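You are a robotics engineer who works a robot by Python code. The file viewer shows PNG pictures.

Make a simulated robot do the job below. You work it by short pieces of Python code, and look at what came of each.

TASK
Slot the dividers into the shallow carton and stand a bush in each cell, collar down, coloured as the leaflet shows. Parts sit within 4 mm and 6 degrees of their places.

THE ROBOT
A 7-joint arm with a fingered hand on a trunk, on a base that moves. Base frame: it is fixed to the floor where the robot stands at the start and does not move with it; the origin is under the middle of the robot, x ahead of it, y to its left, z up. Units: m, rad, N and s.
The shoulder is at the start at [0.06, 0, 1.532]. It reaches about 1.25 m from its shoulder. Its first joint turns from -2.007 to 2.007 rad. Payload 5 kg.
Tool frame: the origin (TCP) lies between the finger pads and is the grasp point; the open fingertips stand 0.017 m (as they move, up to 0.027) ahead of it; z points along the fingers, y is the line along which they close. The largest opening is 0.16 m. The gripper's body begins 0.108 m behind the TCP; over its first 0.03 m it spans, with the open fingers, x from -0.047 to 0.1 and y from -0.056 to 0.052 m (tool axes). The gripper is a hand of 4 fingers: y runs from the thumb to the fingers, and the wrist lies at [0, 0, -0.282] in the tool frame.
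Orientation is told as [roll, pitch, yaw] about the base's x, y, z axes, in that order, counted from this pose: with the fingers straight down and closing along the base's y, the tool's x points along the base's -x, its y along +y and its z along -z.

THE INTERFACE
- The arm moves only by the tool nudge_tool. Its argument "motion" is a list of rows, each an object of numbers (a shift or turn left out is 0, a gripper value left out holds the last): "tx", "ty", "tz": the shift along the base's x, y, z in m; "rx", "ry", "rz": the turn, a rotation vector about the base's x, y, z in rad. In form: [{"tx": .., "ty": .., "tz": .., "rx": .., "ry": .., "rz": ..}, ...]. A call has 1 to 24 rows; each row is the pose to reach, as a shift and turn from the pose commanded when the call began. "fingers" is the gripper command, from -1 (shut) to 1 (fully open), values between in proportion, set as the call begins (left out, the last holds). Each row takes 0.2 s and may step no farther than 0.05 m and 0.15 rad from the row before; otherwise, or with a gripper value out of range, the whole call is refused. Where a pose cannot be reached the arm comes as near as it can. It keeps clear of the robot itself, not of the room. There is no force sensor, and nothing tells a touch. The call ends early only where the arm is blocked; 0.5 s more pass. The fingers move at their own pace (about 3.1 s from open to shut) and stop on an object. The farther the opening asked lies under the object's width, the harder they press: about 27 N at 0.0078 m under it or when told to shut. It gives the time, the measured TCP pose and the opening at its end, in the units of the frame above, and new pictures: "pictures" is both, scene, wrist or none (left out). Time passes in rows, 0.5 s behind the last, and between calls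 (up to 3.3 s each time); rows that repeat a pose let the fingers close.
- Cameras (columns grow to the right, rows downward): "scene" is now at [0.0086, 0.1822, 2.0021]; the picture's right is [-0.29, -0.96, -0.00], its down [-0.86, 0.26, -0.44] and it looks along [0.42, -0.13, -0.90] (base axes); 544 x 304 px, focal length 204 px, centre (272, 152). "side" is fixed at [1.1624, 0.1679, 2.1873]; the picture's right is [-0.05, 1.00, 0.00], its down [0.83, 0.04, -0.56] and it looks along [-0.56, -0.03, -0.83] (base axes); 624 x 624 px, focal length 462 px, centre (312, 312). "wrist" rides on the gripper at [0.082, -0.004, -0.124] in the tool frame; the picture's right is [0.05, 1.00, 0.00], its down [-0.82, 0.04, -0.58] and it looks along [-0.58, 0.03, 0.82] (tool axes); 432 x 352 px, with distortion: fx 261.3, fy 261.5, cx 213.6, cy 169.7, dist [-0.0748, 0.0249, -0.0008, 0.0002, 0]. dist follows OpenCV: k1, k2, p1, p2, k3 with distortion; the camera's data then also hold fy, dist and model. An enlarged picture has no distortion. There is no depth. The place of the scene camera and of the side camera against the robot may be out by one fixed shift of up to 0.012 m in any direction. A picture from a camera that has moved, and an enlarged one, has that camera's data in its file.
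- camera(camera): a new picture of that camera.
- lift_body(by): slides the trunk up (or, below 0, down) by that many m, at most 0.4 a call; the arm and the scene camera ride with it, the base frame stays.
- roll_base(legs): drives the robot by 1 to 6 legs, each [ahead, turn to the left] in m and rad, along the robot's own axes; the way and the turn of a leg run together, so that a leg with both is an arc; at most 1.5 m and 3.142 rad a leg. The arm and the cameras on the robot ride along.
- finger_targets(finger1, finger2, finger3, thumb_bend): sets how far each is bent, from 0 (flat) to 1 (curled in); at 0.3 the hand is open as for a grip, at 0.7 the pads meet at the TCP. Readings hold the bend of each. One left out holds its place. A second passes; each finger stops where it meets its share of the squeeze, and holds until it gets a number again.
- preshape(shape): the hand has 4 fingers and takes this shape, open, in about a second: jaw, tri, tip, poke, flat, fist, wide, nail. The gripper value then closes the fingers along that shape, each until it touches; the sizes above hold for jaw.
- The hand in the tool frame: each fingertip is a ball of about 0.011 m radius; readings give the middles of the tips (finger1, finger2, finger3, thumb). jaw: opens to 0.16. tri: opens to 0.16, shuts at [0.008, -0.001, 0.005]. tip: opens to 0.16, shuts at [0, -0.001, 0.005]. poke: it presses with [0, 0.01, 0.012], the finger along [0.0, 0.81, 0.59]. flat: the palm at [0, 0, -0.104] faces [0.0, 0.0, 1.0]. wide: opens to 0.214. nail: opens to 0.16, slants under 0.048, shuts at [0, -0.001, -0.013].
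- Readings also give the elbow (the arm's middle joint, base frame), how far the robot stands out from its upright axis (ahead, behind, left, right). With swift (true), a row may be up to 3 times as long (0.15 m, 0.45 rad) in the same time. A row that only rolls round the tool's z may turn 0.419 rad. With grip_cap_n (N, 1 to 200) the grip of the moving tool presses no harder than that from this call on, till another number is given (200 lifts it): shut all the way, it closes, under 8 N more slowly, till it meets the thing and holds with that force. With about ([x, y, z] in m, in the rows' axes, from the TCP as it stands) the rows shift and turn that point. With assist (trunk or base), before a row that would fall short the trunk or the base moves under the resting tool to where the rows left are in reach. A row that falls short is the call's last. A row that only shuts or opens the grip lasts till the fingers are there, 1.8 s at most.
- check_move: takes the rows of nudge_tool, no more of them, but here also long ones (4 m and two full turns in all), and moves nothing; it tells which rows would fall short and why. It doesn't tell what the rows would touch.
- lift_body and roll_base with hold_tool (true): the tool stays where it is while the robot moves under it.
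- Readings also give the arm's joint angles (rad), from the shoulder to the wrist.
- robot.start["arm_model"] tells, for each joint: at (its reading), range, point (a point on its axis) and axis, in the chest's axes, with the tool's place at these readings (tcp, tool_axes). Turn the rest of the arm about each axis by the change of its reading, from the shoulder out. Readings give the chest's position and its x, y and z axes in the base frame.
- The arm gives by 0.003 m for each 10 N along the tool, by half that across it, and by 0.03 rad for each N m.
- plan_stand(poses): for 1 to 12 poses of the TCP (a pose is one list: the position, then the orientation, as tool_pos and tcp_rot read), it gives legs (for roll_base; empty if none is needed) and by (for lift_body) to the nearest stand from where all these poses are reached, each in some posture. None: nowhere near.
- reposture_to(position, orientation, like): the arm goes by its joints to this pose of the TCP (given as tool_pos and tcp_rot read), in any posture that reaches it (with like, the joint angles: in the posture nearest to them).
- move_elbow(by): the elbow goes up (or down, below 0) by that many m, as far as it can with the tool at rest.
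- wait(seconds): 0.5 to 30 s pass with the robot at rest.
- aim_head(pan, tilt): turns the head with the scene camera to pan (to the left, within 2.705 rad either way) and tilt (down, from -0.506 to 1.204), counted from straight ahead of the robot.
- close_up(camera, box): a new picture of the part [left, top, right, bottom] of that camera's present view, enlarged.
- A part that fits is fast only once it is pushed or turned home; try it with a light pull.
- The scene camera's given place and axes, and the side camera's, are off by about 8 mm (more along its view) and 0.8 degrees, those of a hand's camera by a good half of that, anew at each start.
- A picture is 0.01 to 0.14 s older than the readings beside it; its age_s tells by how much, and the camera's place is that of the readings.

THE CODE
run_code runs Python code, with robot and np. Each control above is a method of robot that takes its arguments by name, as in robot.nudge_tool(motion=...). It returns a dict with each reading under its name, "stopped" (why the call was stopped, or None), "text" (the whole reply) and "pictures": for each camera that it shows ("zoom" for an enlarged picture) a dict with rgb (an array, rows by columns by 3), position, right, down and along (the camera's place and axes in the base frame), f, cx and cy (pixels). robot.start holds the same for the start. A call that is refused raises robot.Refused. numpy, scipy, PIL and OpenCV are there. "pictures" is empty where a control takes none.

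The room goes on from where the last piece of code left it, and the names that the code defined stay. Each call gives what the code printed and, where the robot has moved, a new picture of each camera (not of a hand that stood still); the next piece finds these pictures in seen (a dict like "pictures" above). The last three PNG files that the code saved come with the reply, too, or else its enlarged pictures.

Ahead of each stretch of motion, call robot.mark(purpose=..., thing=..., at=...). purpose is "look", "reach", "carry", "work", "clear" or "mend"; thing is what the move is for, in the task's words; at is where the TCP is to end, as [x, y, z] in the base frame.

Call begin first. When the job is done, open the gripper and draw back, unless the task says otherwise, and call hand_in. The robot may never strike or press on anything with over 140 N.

Request:
begin()

```text
The code runs in /workdir/runs/start0.
time: 0.0
tool_pos: [0.3985, -0.4353, 1.0761]
tcp_rot: [-0.001, -0.002, 0.001]
opening: 0.1603
shape: jaw
bend: [0.3, 0.3, 0.3, 0.3]
fingertips: [[0.0292, 0.0903, 0.0068], [0.0005, 0.0895, 0.0061], [-0.0295, 0.0906, 0.0069], [0.0, -0.0919, 0.0043]]
joint angles: [1.141, 0.941, 0.271, 2.033, -0.878, 0.284, -1.693]
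elbow: [0.2463, -0.386, 1.793]
trunk travel left (down, up): [-0.887, 0.103]
robot x, y, heading: [0.0015, -0.0026, 0.005]
stands out: [0.454, 0.31, 0.35, 0.545]
chest position: [-0.0004, -0.0014, 1.5312]
chest axes: [[1.0, 0.0, 0.0], [0.0, 1.0, 0.0002], [0.0, -0.0002, 1.0]]
head pan, tilt: [-0.293, 1.119]
at 0 s; pictures: scene, wrist, side
```

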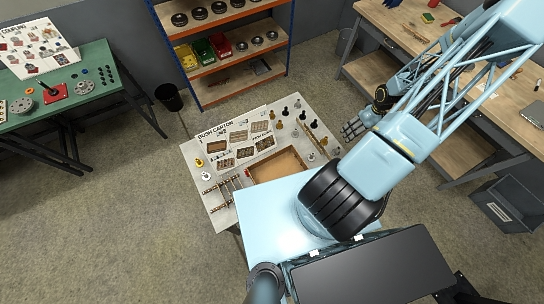

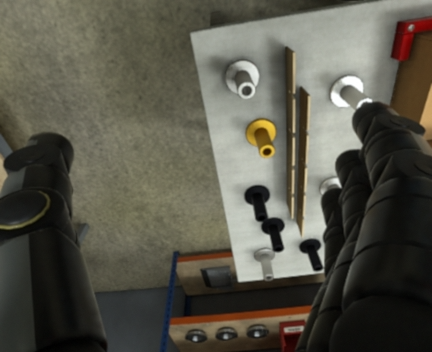

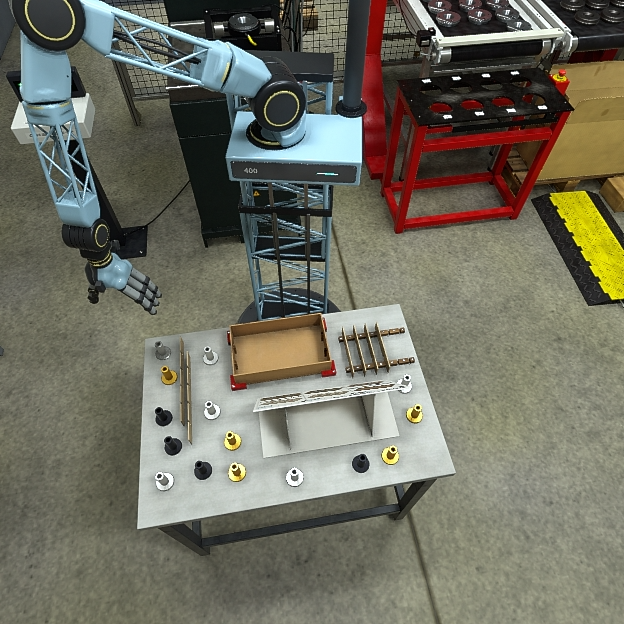

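```python
import json
from PIL import Image
print({k:v for k,v in robot.start.items() if k not in('pictures','text')})
for k,p in robot.start['pictures'].items():
    print(k,{a:b for a,b in p.items() if a!='rgb'})
def save(p,name,scale=1):
    im=Image.fromarray(p['rgb'] if isinstance(p,dict) else p)
    if scale!=1: im=im.resize((int(im.width*scale),int(im.height*scale)),Image.LANCZOS)
    im.save(name)
r=robot.close_up(camera='scene',box=[190,100,290,180]); z1=r['pictures']['zoom']; print(z1['rgb'].shape); save(z1,'a.png')
r=robot.close_up(camera='scene',box=[170,80,350,240]); z2=r['pictures']['zoom']; save(z2,'b.png')
r=robot.close_up(camera='side',box=[125,270,465,550]); z3=r['pictures']['zoom']; save(z3,'c.png');print(z3['rgb'].shape)
```

```text
{'stopped': None, 'time': 0.0, 'tool_pos': [0.3985, -0.4353, 1.0761], 'tcp_rot': [-0.001, -0.002, 0.001], 'opening': 0.1603, 'shape': 'jaw', 'bend': [0.3, 0.3, 0.3, 0.3], 'fingertips': [[0.0292, 0.0903, 0.0068], [0.0005, 0.0895, 0.0061], [-0.0295, 0.0906, 0.0069], [0.0, -0.0919, 0.0043]], 'joint angles': [1.141, 0.941, 0.271, 2.033, -0.878, 0.284, -1.693], 'elbow': [0.2463, -0.386, 1.793], 'trunk travel left (down, up)': [-0.887, 0.103], 'robot x, y, heading': [0.0015, -0.0026, 0.005], 'stands out': [0.454, 0.31, 0.35, 0.545], 'chest position': [-0.0004, -0.0014, 1.5312], 'chest axes': [[1.0, 0.0, 0.0], [0.0, 1.0, 0.0002], [0.0, -0.0002, 1.0]], 'head pan, tilt': [-0.293, 1.119], 'arm_model': {'at': [1.14214, 0.94126, 0.26983, 2.03401, -0.87877, 0.28397, -1.69332], 'range': [[-1.95477, 1.95477], [-0.31416, 2.70526], [-2.56563, 2.56563], [0.03491, 2.56563], [-2.86234, 2.86234], [-2.00713, 2.00713], [-3.00197, 3.00197]], 'point': [[0.0599, 0.0002, -0.0999], [0.0599, 0.0003, 0.0001], [0.1102, -0.1098, 0.0883], [0.2483, -0.3842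, 0.2604], [0.3115, -0.4255, 0.1265], [0.3985, -0.4362, -0.1743], [0.3985, -0.4362, -0.2443]], 'axis': [[0.0, -0.0002, -1.0], [0.9095, 0.4156, 0.0], [0.3359, -0.7351, 0.5889], [0.8114, 0.5434, 0.2154], [0.2778, -0.0342, -0.96], [0.1219, 0.9925, -0.0001], [-0.0002, -0.0001, -1.0]], 'slides': [False, False, False, False, False, False, False], 'tcp': [0.3985, -0.4363, -0.456], 'tool_axes': [[-1.0, -0.0003, 0.0002], [-0.0003, 1.0, -0.0001], [-0.0002, -0.0001, -1.0]]}}
scene {'position': array([0.0086, 0.1822, 2.0021]), 'right': array([-2.888e-01, -9.574e-01, -1.000e-04]), 'down': array([-0.8616,  0.26  , -0.436 ]), 'along': array([ 0.4174, -0.1258, -0.9   ]), 'f': 204.5, 'cx': 272.0, 'cy': 152.0, 'age_s': 0.031}
wrist {'position': array([ 0.3177, -0.4414,  1.1999]), 'right': array([-0.053 ,  0.9985, -0.    ]), 'down': array([0.8162, 0.0433, 0.576 ]), 'along': array([ 0.5753,  0.0305, -0.8174]), 'f': 261.3, 'cx': 213.6, 'cy': 169.7, 'fy': 261.5, 'dist': array([-0.0748,  0.0249, -0.0008,  0.0002,  0.    ]), 'model': 'radial', 'age_s': 0.019}
side {'position': array([1.1624, 0.1679, 2.1873]), 'right': array([-0.0543,  0.9985,  0.    ]), 'down': array([ 0.8276,  0.045 , -0.5594]), 'along': array([-0.5586, -0.0304, -0.8289]), 'f': 461.7, 'cx': 312.0, 'cy': 312.0, 'age_s': 0.061}
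(304, 544, 3)
(624, 624, 3)
at 0 s; pictures: a.png, b.png, c.png
```

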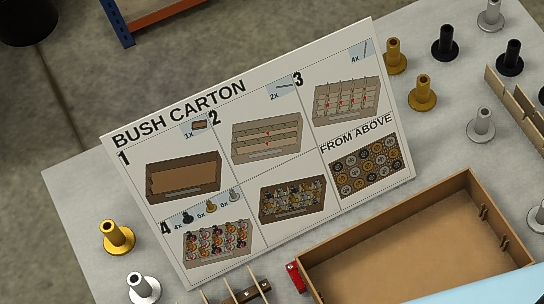

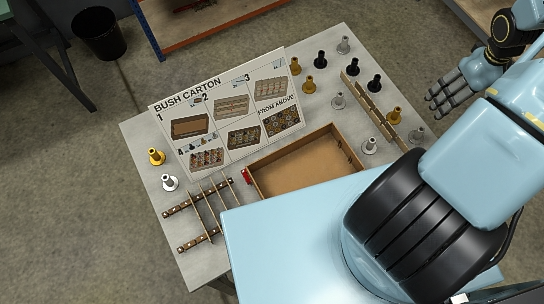

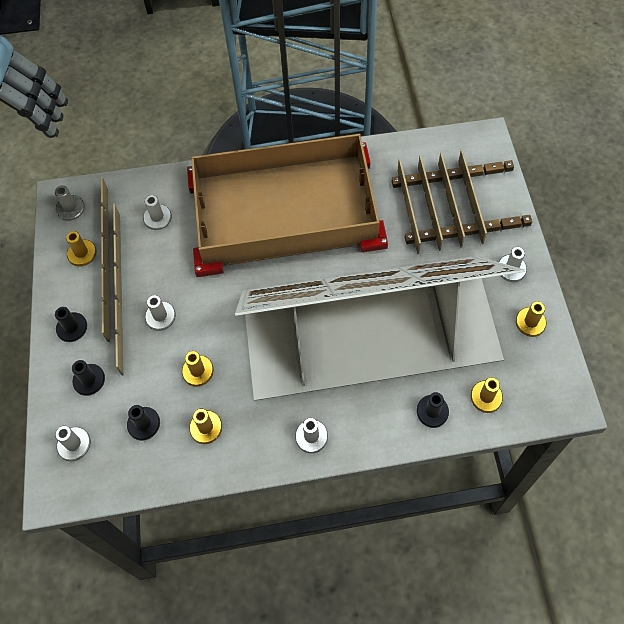

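```python
def zoom(cam,box,name=None,scale=1):
    r=robot.close_up(camera=cam,box=[float(b) for b in box]); z=r['pictures']['zoom']
    if name: save(z,name,scale)
    return z
z=zoom('scene',[240,130,280,156],'a.png',2.2); print({a:b for a,b in z.items() if a!='rgb'})
z=zoom('scene',[200,135,260,175],'b.png',2.2)
z=zoom('scene',[215,110,275,145],'c.png',2.2)
```

```text
{'position': array([0.0086, 0.1822, 2.0021]), 'right': array([-2.888e-01, -9.574e-01, -1.000e-04]), 'down': array([-0.8616,  0.26  , -0.436 ]), 'along': array([ 0.4174, -0.1258, -0.9   ]), 'f': 2391.1, 'cx': 412.3, 'cy': 257.2, 'age_s': 0.031}
at 0 s; pictures: a.png, b.png, c.png
```

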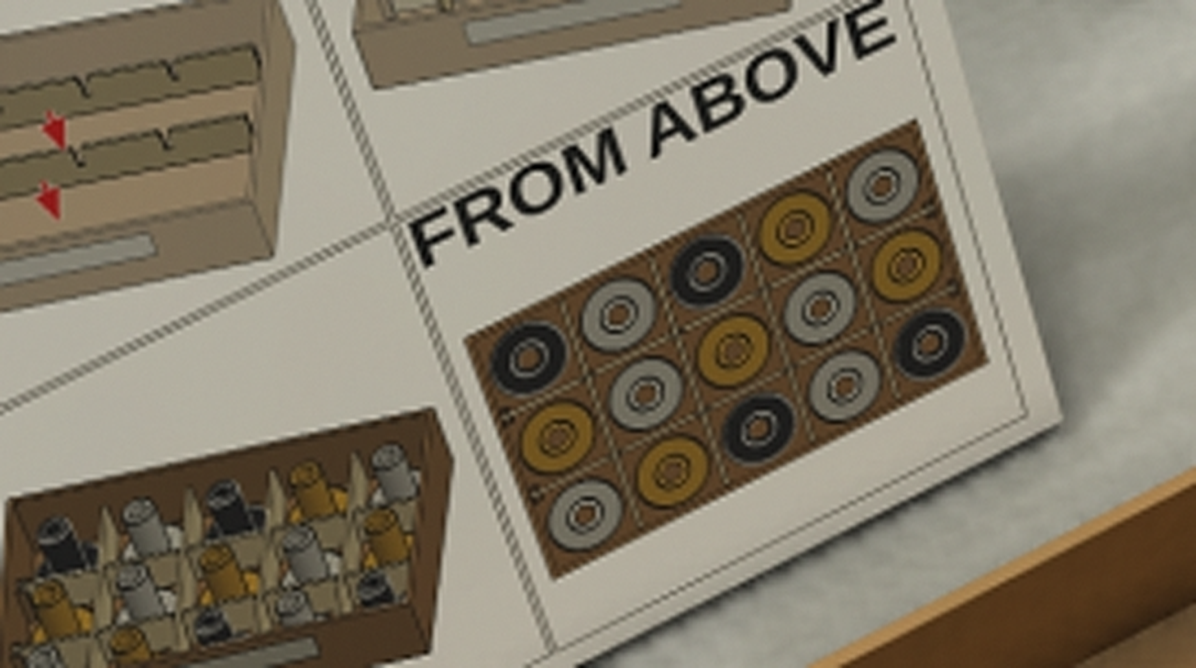

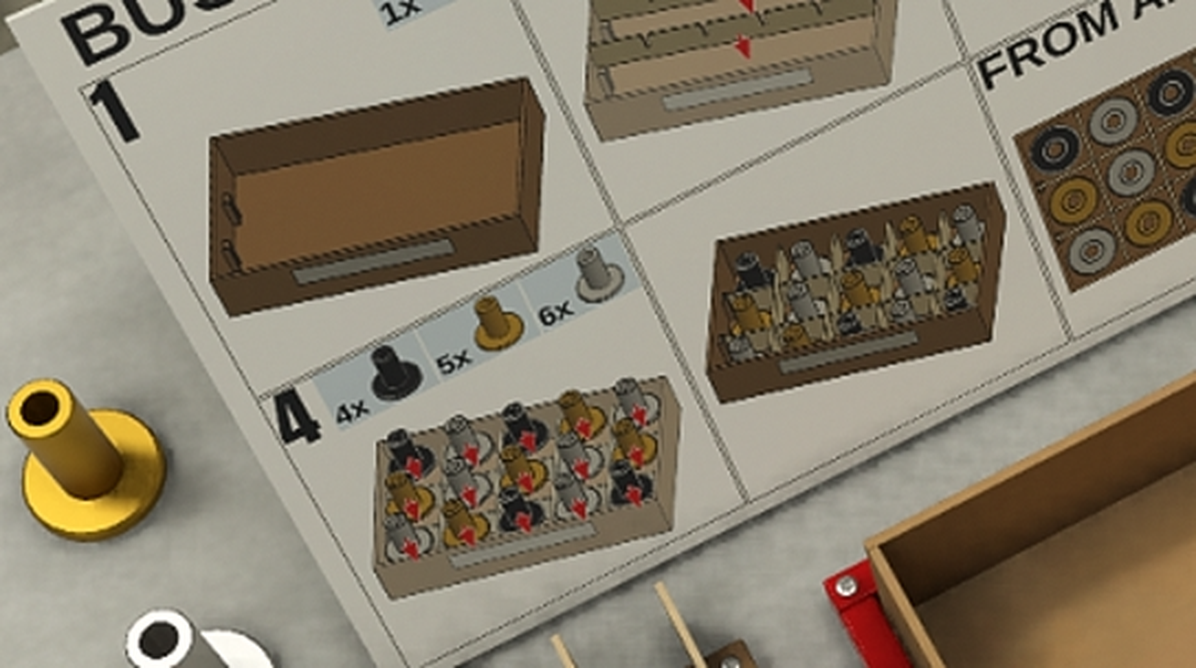

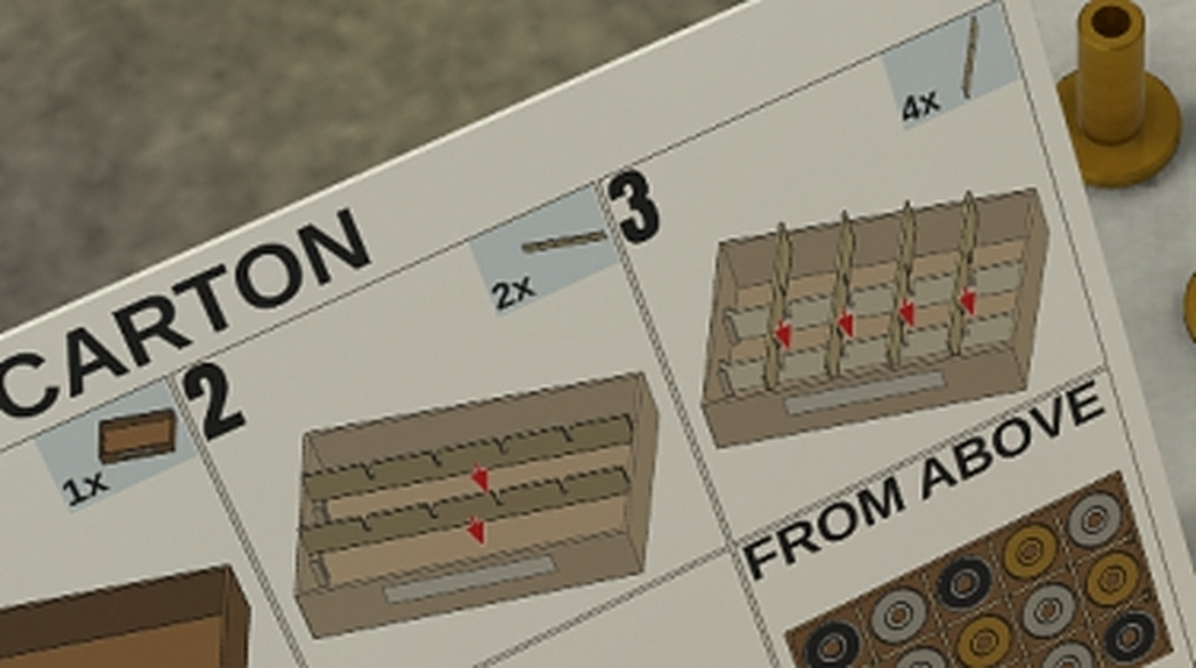

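```python
zc=zoom('side',[220,295,345,420],'a.png',1.8)
zd=zoom('side',[325,300,429,404],'b.png',1.8)
ze=zoom('side',[135,330,255,450],'c.png',1.8)
```

```text
at 0 s; pictures: a.png, b.png, c.png
```

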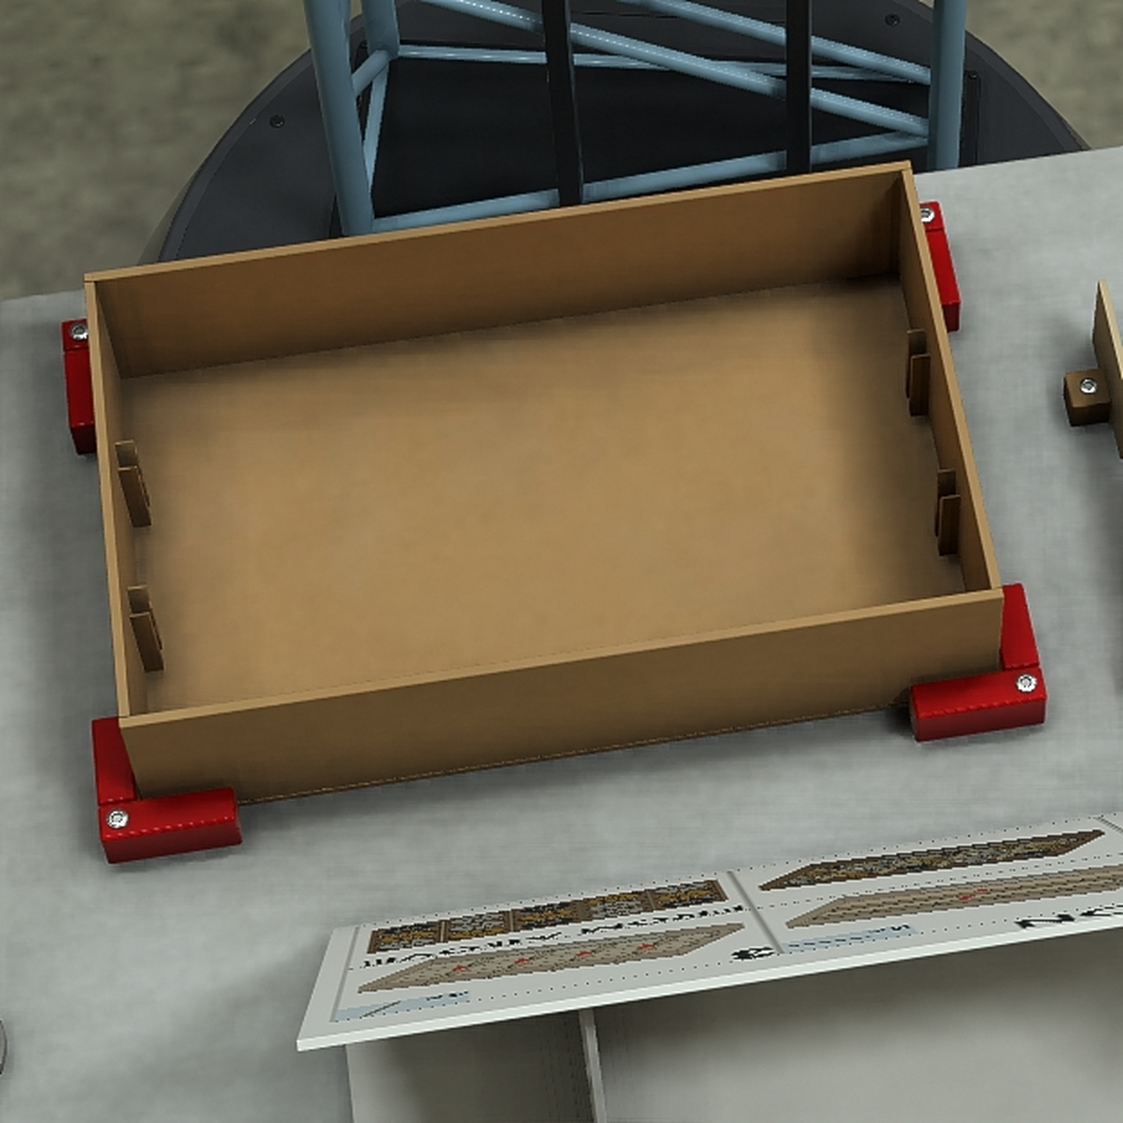

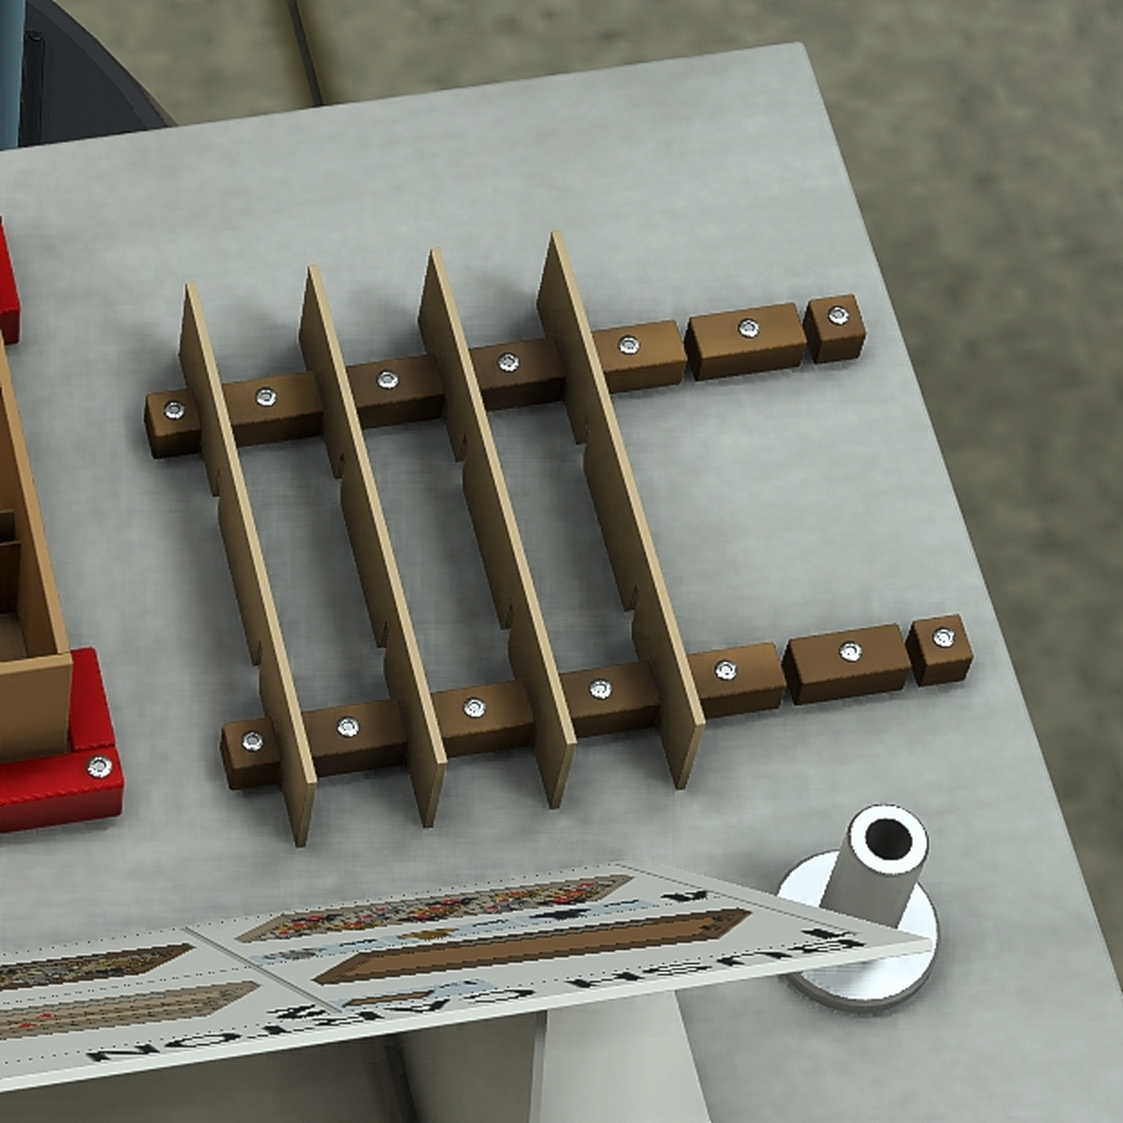

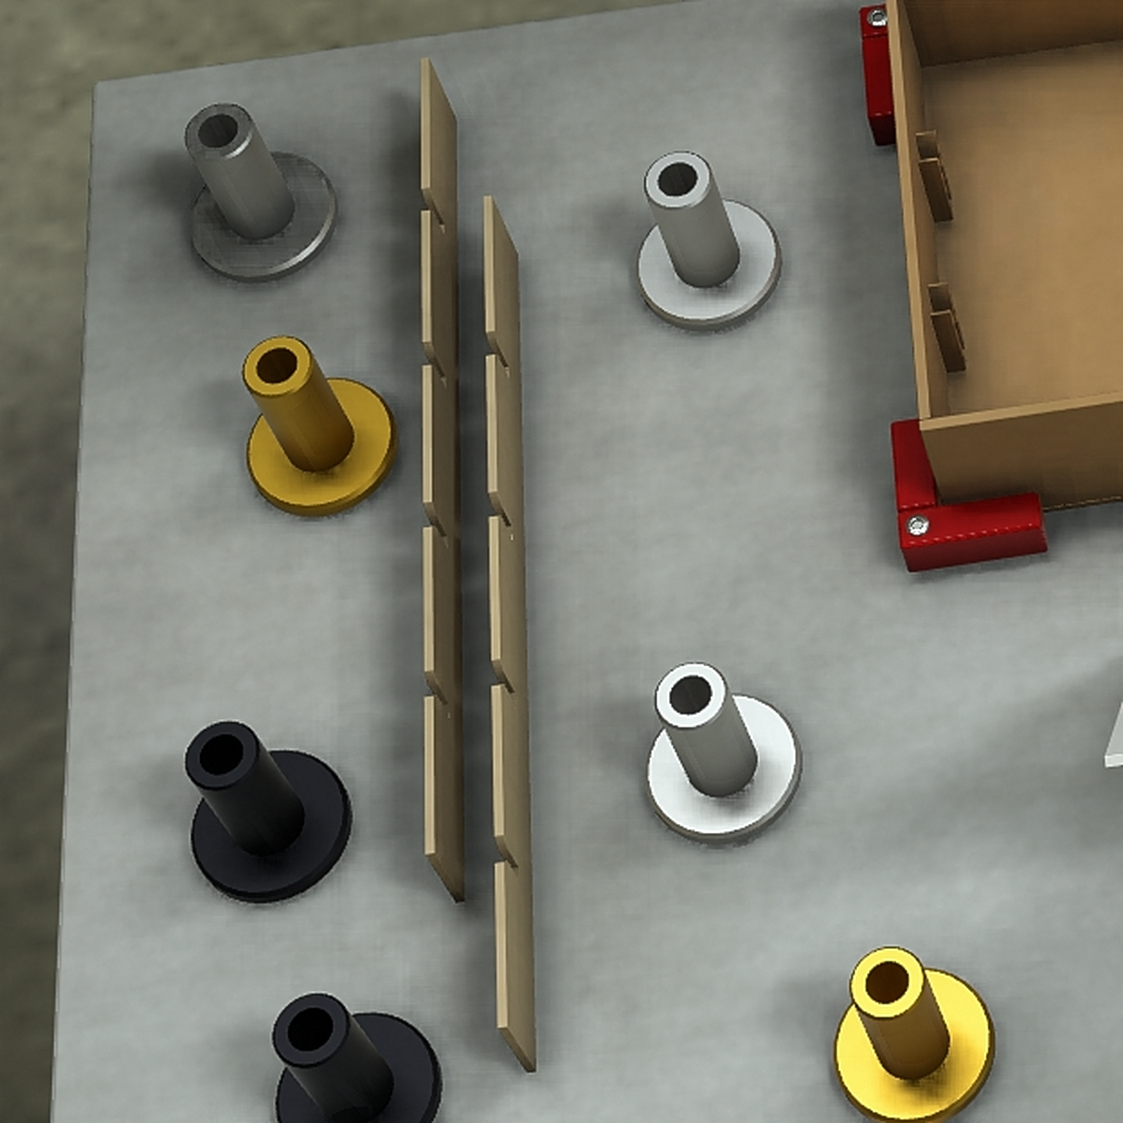

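```python
import cv2
def proj(p,X):
    X=np.atleast_2d(np.array(X,float)); d=X-p['position']
    x=d@p['right']; y=d@p['down']; z=d@p['along']
    x=x/z;y=y/z
    if 'dist' in p and p['dist'] is not None:
        k1,k2,p1,p2,k3=p['dist']; r2=x*x+y*y; s=1+k1*r2+k2*r2*r2+k3*r2**3
        x,y=x*s+2*p1*x*y+p2*(r2+2*x*x), y*s+p1*(r2+2*y*y)+2*p2*x*y
    return np.c_[p['cx']+p['f']*x,p['cy']+p.get('fy',p['f'])*y]
def ray(p,uv):
    x=(uv[0]-p['cx'])/p['f']; y=(uv[1]-p['cy'])/p.get('fy',p['f'])
    if 'dist' in p and p['dist'] is not None:
        x,y=cv2.undistortPoints(np.array([[[x,y]]],float),np.eye(3),np.array(p['dist'],float))[0,0]
    d=p['along']+x*p['right']+y*p['down']; return d/np.linalg.norm(d)
def onz(p,uv,z):
    d=ray(p,uv); return p['position']+d*(z-p['position'][2])/d[2]
def tri(obs):
    A=np.zeros((3,3));b=np.zeros(3)
    for p,uv in obs:
        d=ray(p,uv); M=np.eye(3)-np.outer(d,d); A+=M;b+=M@p['position']
    X=np.linalg.solve(A,b)
    res=[np.linalg.norm(np.cross(X-p['position'],ray(p,uv))) for p,uv in obs]
    return X,np.round(res,4)
np.set_printoptions(precision=4,suppress=True,linewidth=160)
zw=zoom('wrist',[180,0,432,290],'a.png',2.5); print({a:b for a,b in zw.items() if a!='rgb'},zw['rgb'].shape)
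zs1=zoom('scene',[255,85,345,165],'b.png',2.5)
zs2=zoom('scene',[180,140,280,235],'c.png',2.5)
```

```text
{'position': array([ 0.3177, -0.4414,  1.1999]), 'right': array([-0.053 ,  0.9985, -0.    ]), 'down': array([0.8162, 0.0433, 0.576 ]), 'along': array([ 0.5753,  0.0305, -0.8174]), 'f': 298.8, 'cx': 155.9, 'cy': 204.3, 'age_s': 0.019} (349, 432, 3)
at 0 s; pictures: a.png, b.png, c.png
```

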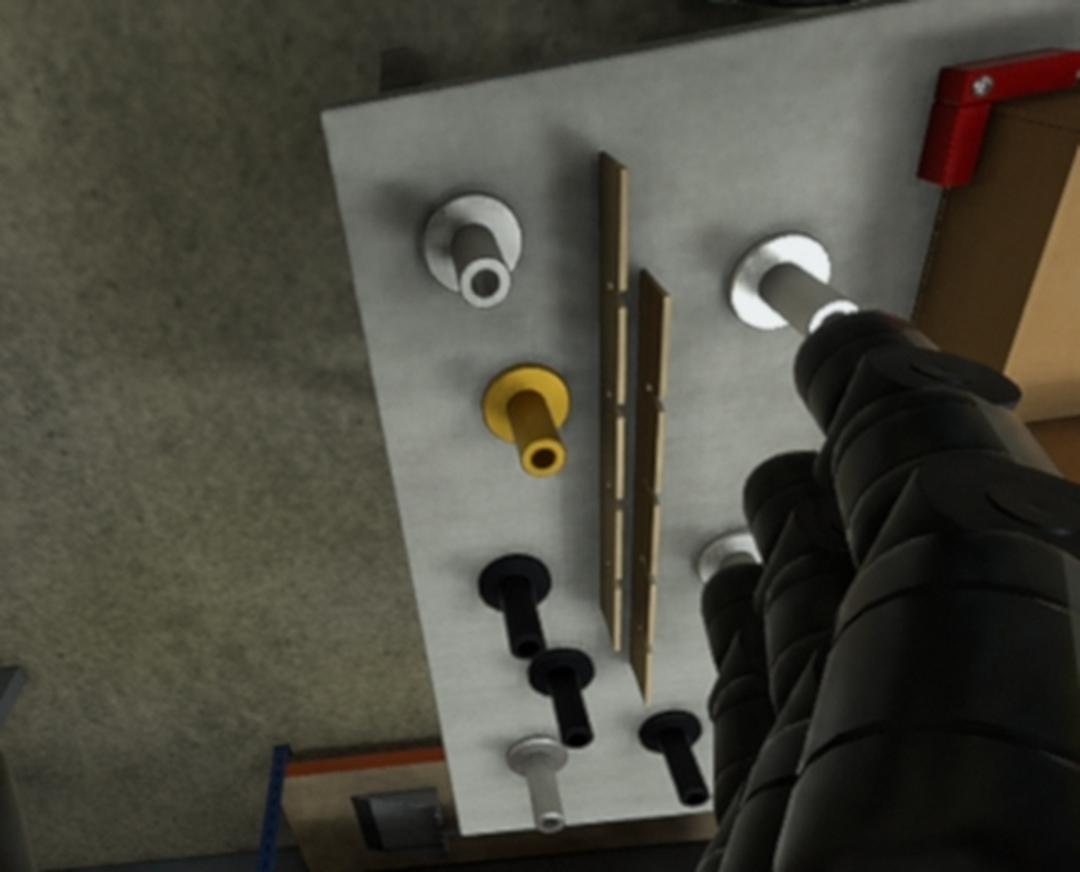

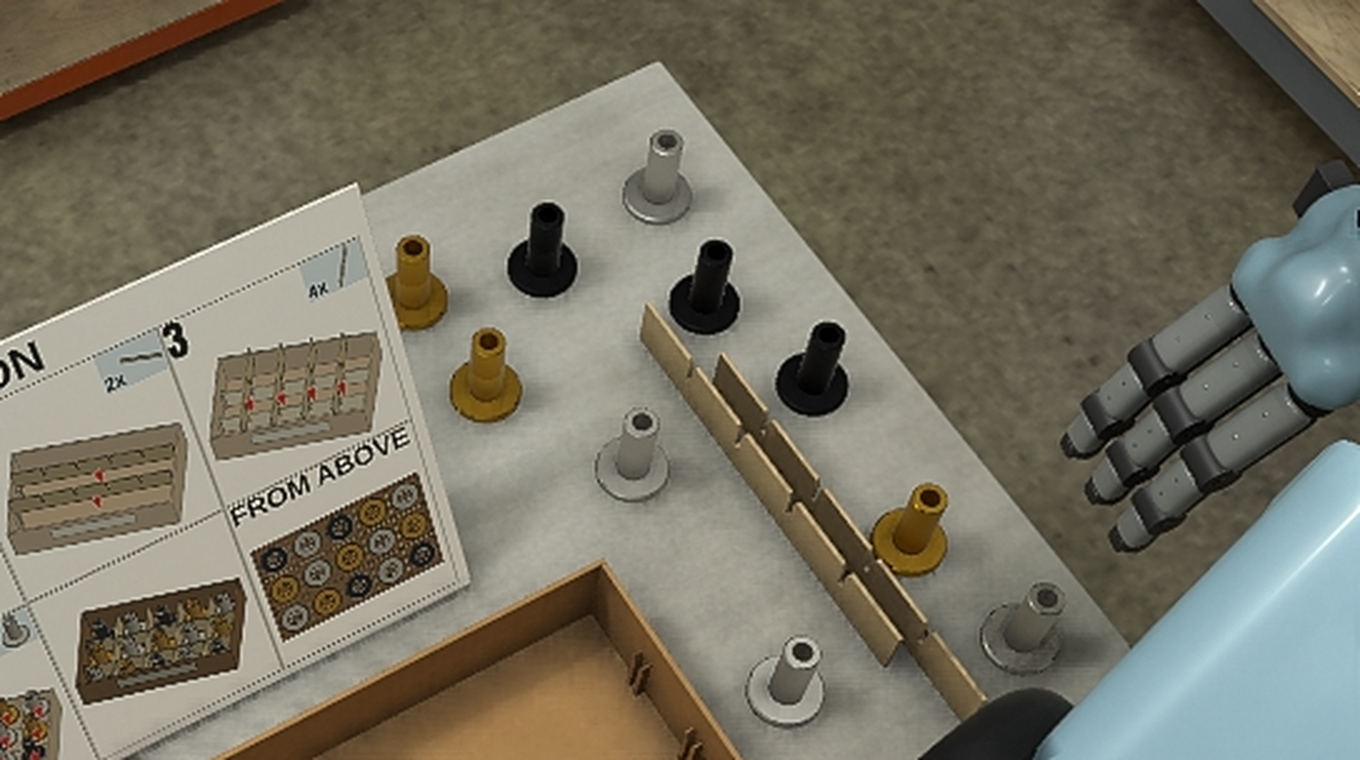

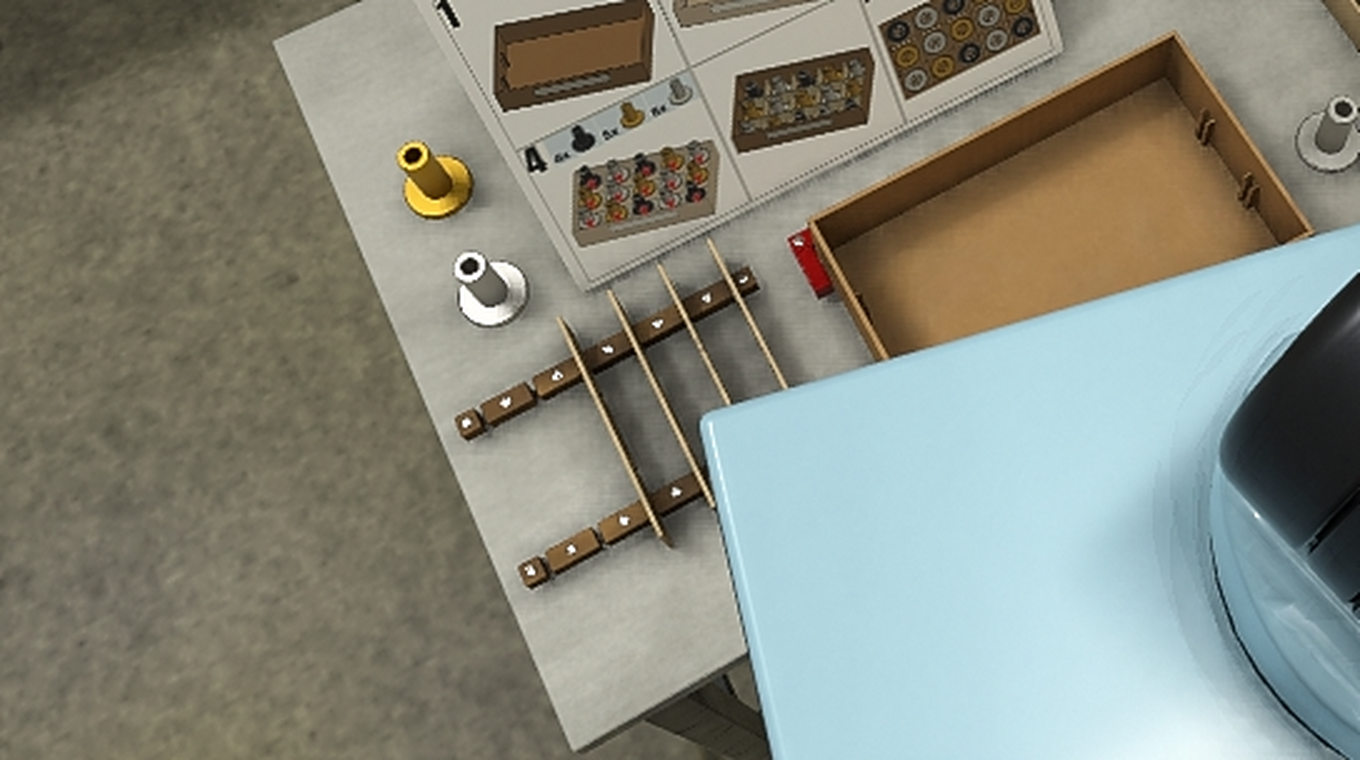

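```python
zf=zoom('side',[130,415,260,545],'a.png',1.8)
zg=zoom('side',[275,370,465,500],'b.png',1.8)
def P(p,s,u,v): return (p,(u/s,v/s))
pts={
'S1top':[P(ze,1.8,219,130),P(zw,2.5,485,282),P(zs1,2.5,1046,598)],
'G1top':[P(ze,1.8,278,365),P(zw,2.5,543,457),P(zs1,2.5,930,497)],
'K1top':[P(ze,1.8,221,754),P(zw,2.5,526,648),P(zs1,2.5,829,334)],
'K2top':[P(ze,1.8,311,1029),P(zw,2.5,577,737),P(zs1,2.5,716,251)],
'S2top':[P(ze,1.8,678,179),P(zs1,2.5,803,652)],
'S3top':[P(ze,1.8,691,694),P(zs1,2.5,642,421)],
'G2top':[P(ze,1.8,888,982),P(zs1,2.5,488,341)],
'tabNR':[P(ze,1.8,96,84),P(zw,2.5,322,112)],
'tabNL':[P(zd,1.8,803,42),P(zs2,2.5,576,750)],
'cFR':[P(zc,1.8,120,726),P(zs1,2.5,604,562)],
'cFL':[P(zc,1.8,1003,596),P(zs2,2.5,809,221)],
'scrFL':[P(zc,1.8,1025,683),P(zs2,2.5,798,242)],
'scrNR':[P(zc,1.8,79,332),P(zw,2.5,982,86)],
'rackNL':[P(zd,1.8,839,315),P(zs2,2.5,530,570)],
'rackFL':[P(zd,1.8,943,637),P(zs2,2.5,466,423)],
'rackFR':[P(zd,1.8,252,741),P(zs2,2.5,743,279)],
'L1near':[P(ze,1.8,425,59),P(zw,2.5,624,168)],
'L1far':[P(ze,1.8,429,853),P(zw,2.5,617,651),P(zs1,2.5,723,353)],
'L2near':[P(ze,1.8,488,197),P(zw,2.5,667,295),P(zs1,2.5,900,638)],
'L2far':[P(ze,1.8,502,1026),P(zw,2.5,648,703),P(zs1,2.5,648,304)],
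'S5top':[P(zd,1.8,888,838),P(zs2,2.5,470,266)],
}
for k,o in pts.items(): print(k,*tri(o))
```

```text
S1top [ 0.4314 -0.3841  0.8658] [0.0068 0.0104 0.0112]
G1top [ 0.5227 -0.3416  0.8649] [0.0078 0.0105 0.0122]
K1top [ 0.6637 -0.327   0.8654] [0.0091 0.0113 0.0131]
K2top [ 0.7521 -0.2765  0.8651] [0.0096 0.0118 0.0145]
S2top [ 0.4459 -0.2094  0.882 ] [0.0005 0.0005]
S3top [ 0.6357 -0.1686  0.8876] [0.0014 0.0014]
G2top [ 0.7264 -0.0898  0.8891] [0.0025 0.0025]
tabNR [ 0.368  -0.4673  0.7887] [0.0051 0.0051]
tabNL [0.1765 0.4395 0.8045] [0.0053 0.0053]
cFR [ 0.5401 -0.1083  0.8904] [0.0018 0.0018]
cFL [0.4717 0.1964 0.8883] [0.0039 0.0039]
scrFL [0.4791 0.2079 0.8365] [0.0054 0.0054]
scrNR [ 0.3387 -0.1693  0.8128] [0.0031 0.0031]
rackNL [0.2989 0.443  0.8266] [0.0069 0.0069]
rackFL [0.4153 0.4691 0.8284] [0.0078 0.0078]
rackFR [0.4645 0.2546 0.8303] [0.0055 0.0055]
L1near [ 0.3774 -0.3283  0.8332] [0.0043 0.0043]
L1far [ 0.6847 -0.2587  0.8432] [0.0084 0.0101 0.012 ]
L2near [ 0.4409 -0.2908  0.8413] [0.0069 0.0099 0.0116]
L2far [ 0.7397 -0.2229  0.8415] [0.0086 0.0105 0.0132]
S5top [0.5112 0.4367 0.8813] [0.0071 0.0071]
at 0 s; pictures: a.png, b.png
```

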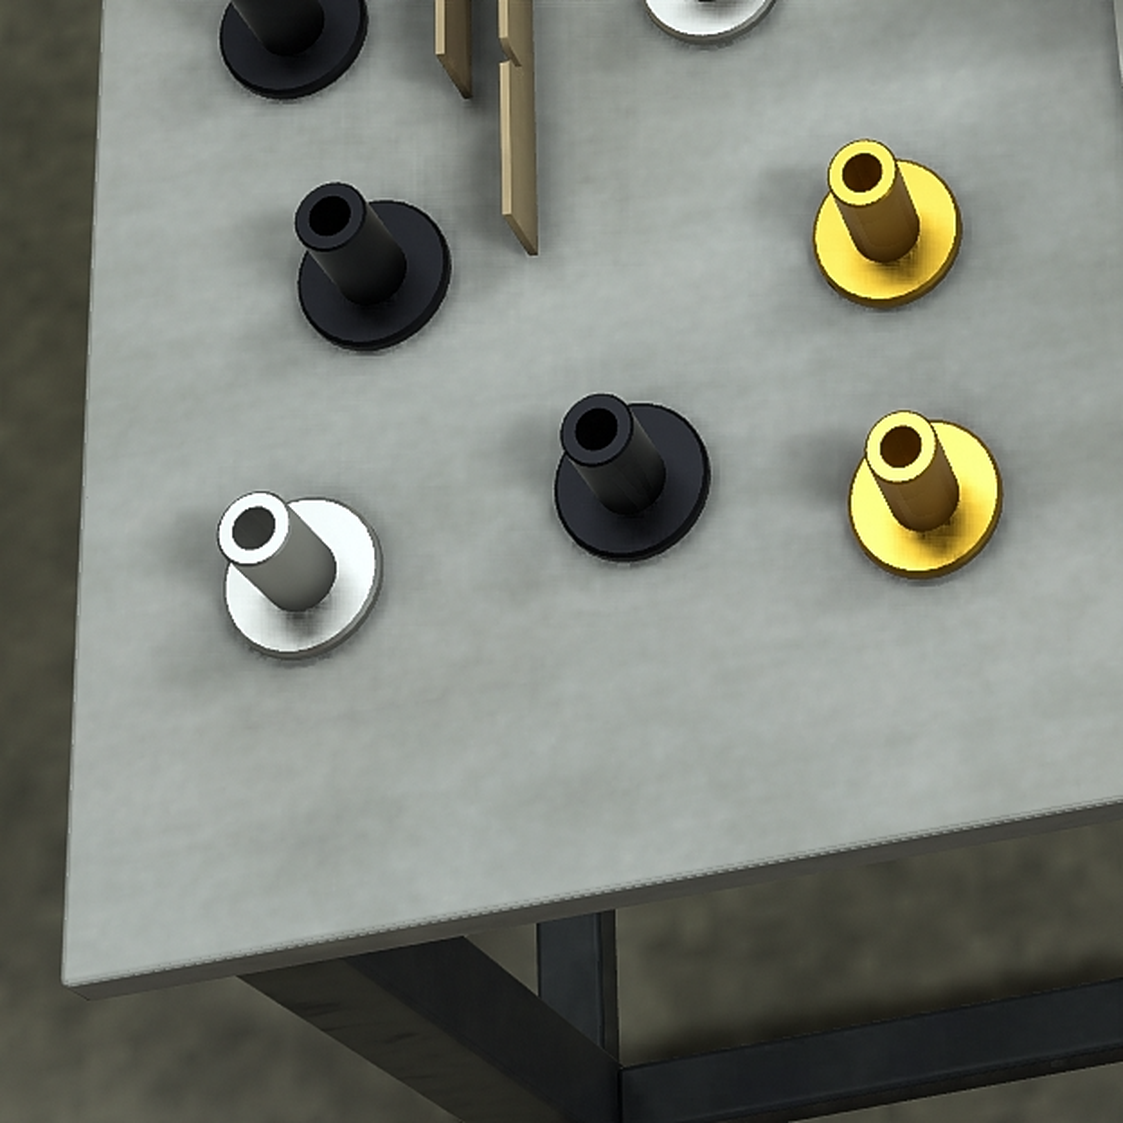

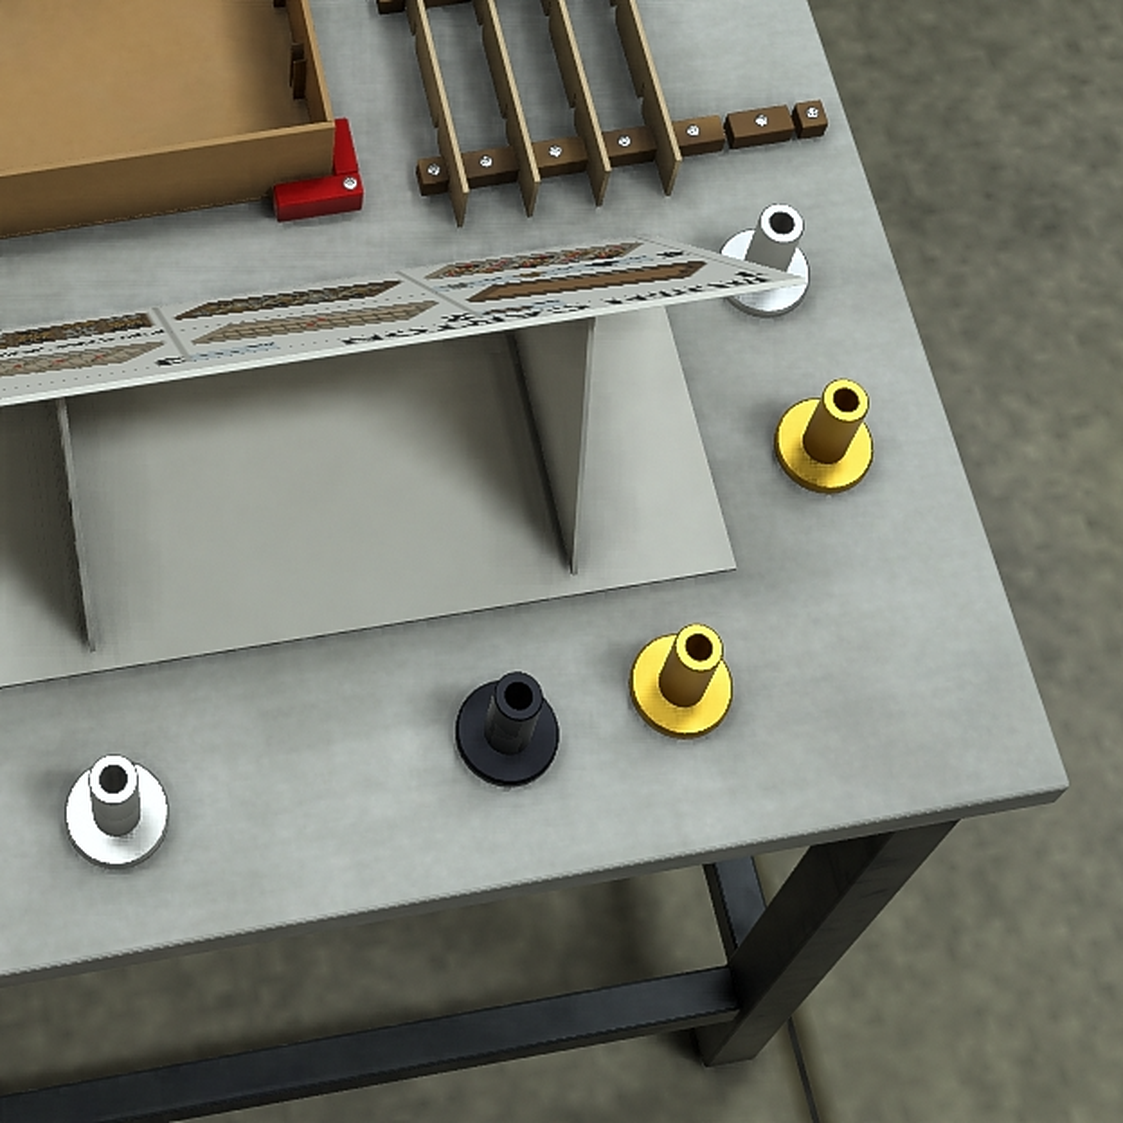

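```python
zh=zoom('side',[65,215,175,325],'a.png',1.8)
zh2=zoom('scene',[330,85,400,150],'b.png',2.5)
zw0=zoom('wrist',[0,0,432,352],'c.png',2.5)
from scipy.spatial.transform import Rotation as Rot
R0=np.diag([-1.,1,-1])
def Rtool(rpy): return Rot.from_euler('xyz',rpy).as_matrix()@R0
st=robot.start
Rt=Rtool(st['tcp_rot']); tips=np.array(st['tool_pos'])+np.array(st['fingertips'])@Rt.T
print(tips); print(proj(zh,tips)*1.8); print(proj(zh2,tips)*2.5); print(proj(zw0,tips)*2.5)
pw=st['pictures']['wrist']; print(Rt.T@(pw['position']-st['tool_pos']), Rt.T@pw['right'],Rt.T@pw['down'],Rt.T@pw['along'])
```

```text
[[ 0.3692 -0.345   1.0692]
 [ 0.3979 -0.3458  1.0699]
 [ 0.4279 -0.3447  1.0692]
 [ 0.3986 -0.5272  1.0719]]
[[925.9779 806.7191]
 [898.5616 884.7058]
 [877.3952 971.5941]
 [280.3551 855.05  ]]
[[499.3812 690.6463]
 [472.7997 635.0842]
 [440.6186 581.0644]
 [836.3731 531.2796]]
[[945.3652 291.5984]
 [894.3228 398.7424]
 [855.4781 486.2374]
 [162.8822 372.3701]]
[ 0.0806 -0.0061 -0.124 ] [ 0.052   0.9986 -0.0011] [-0.8174  0.0419 -0.5744] [-0.5737  0.0307  0.8185]
at 0 s; pictures: a.png, b.png, c.png
```

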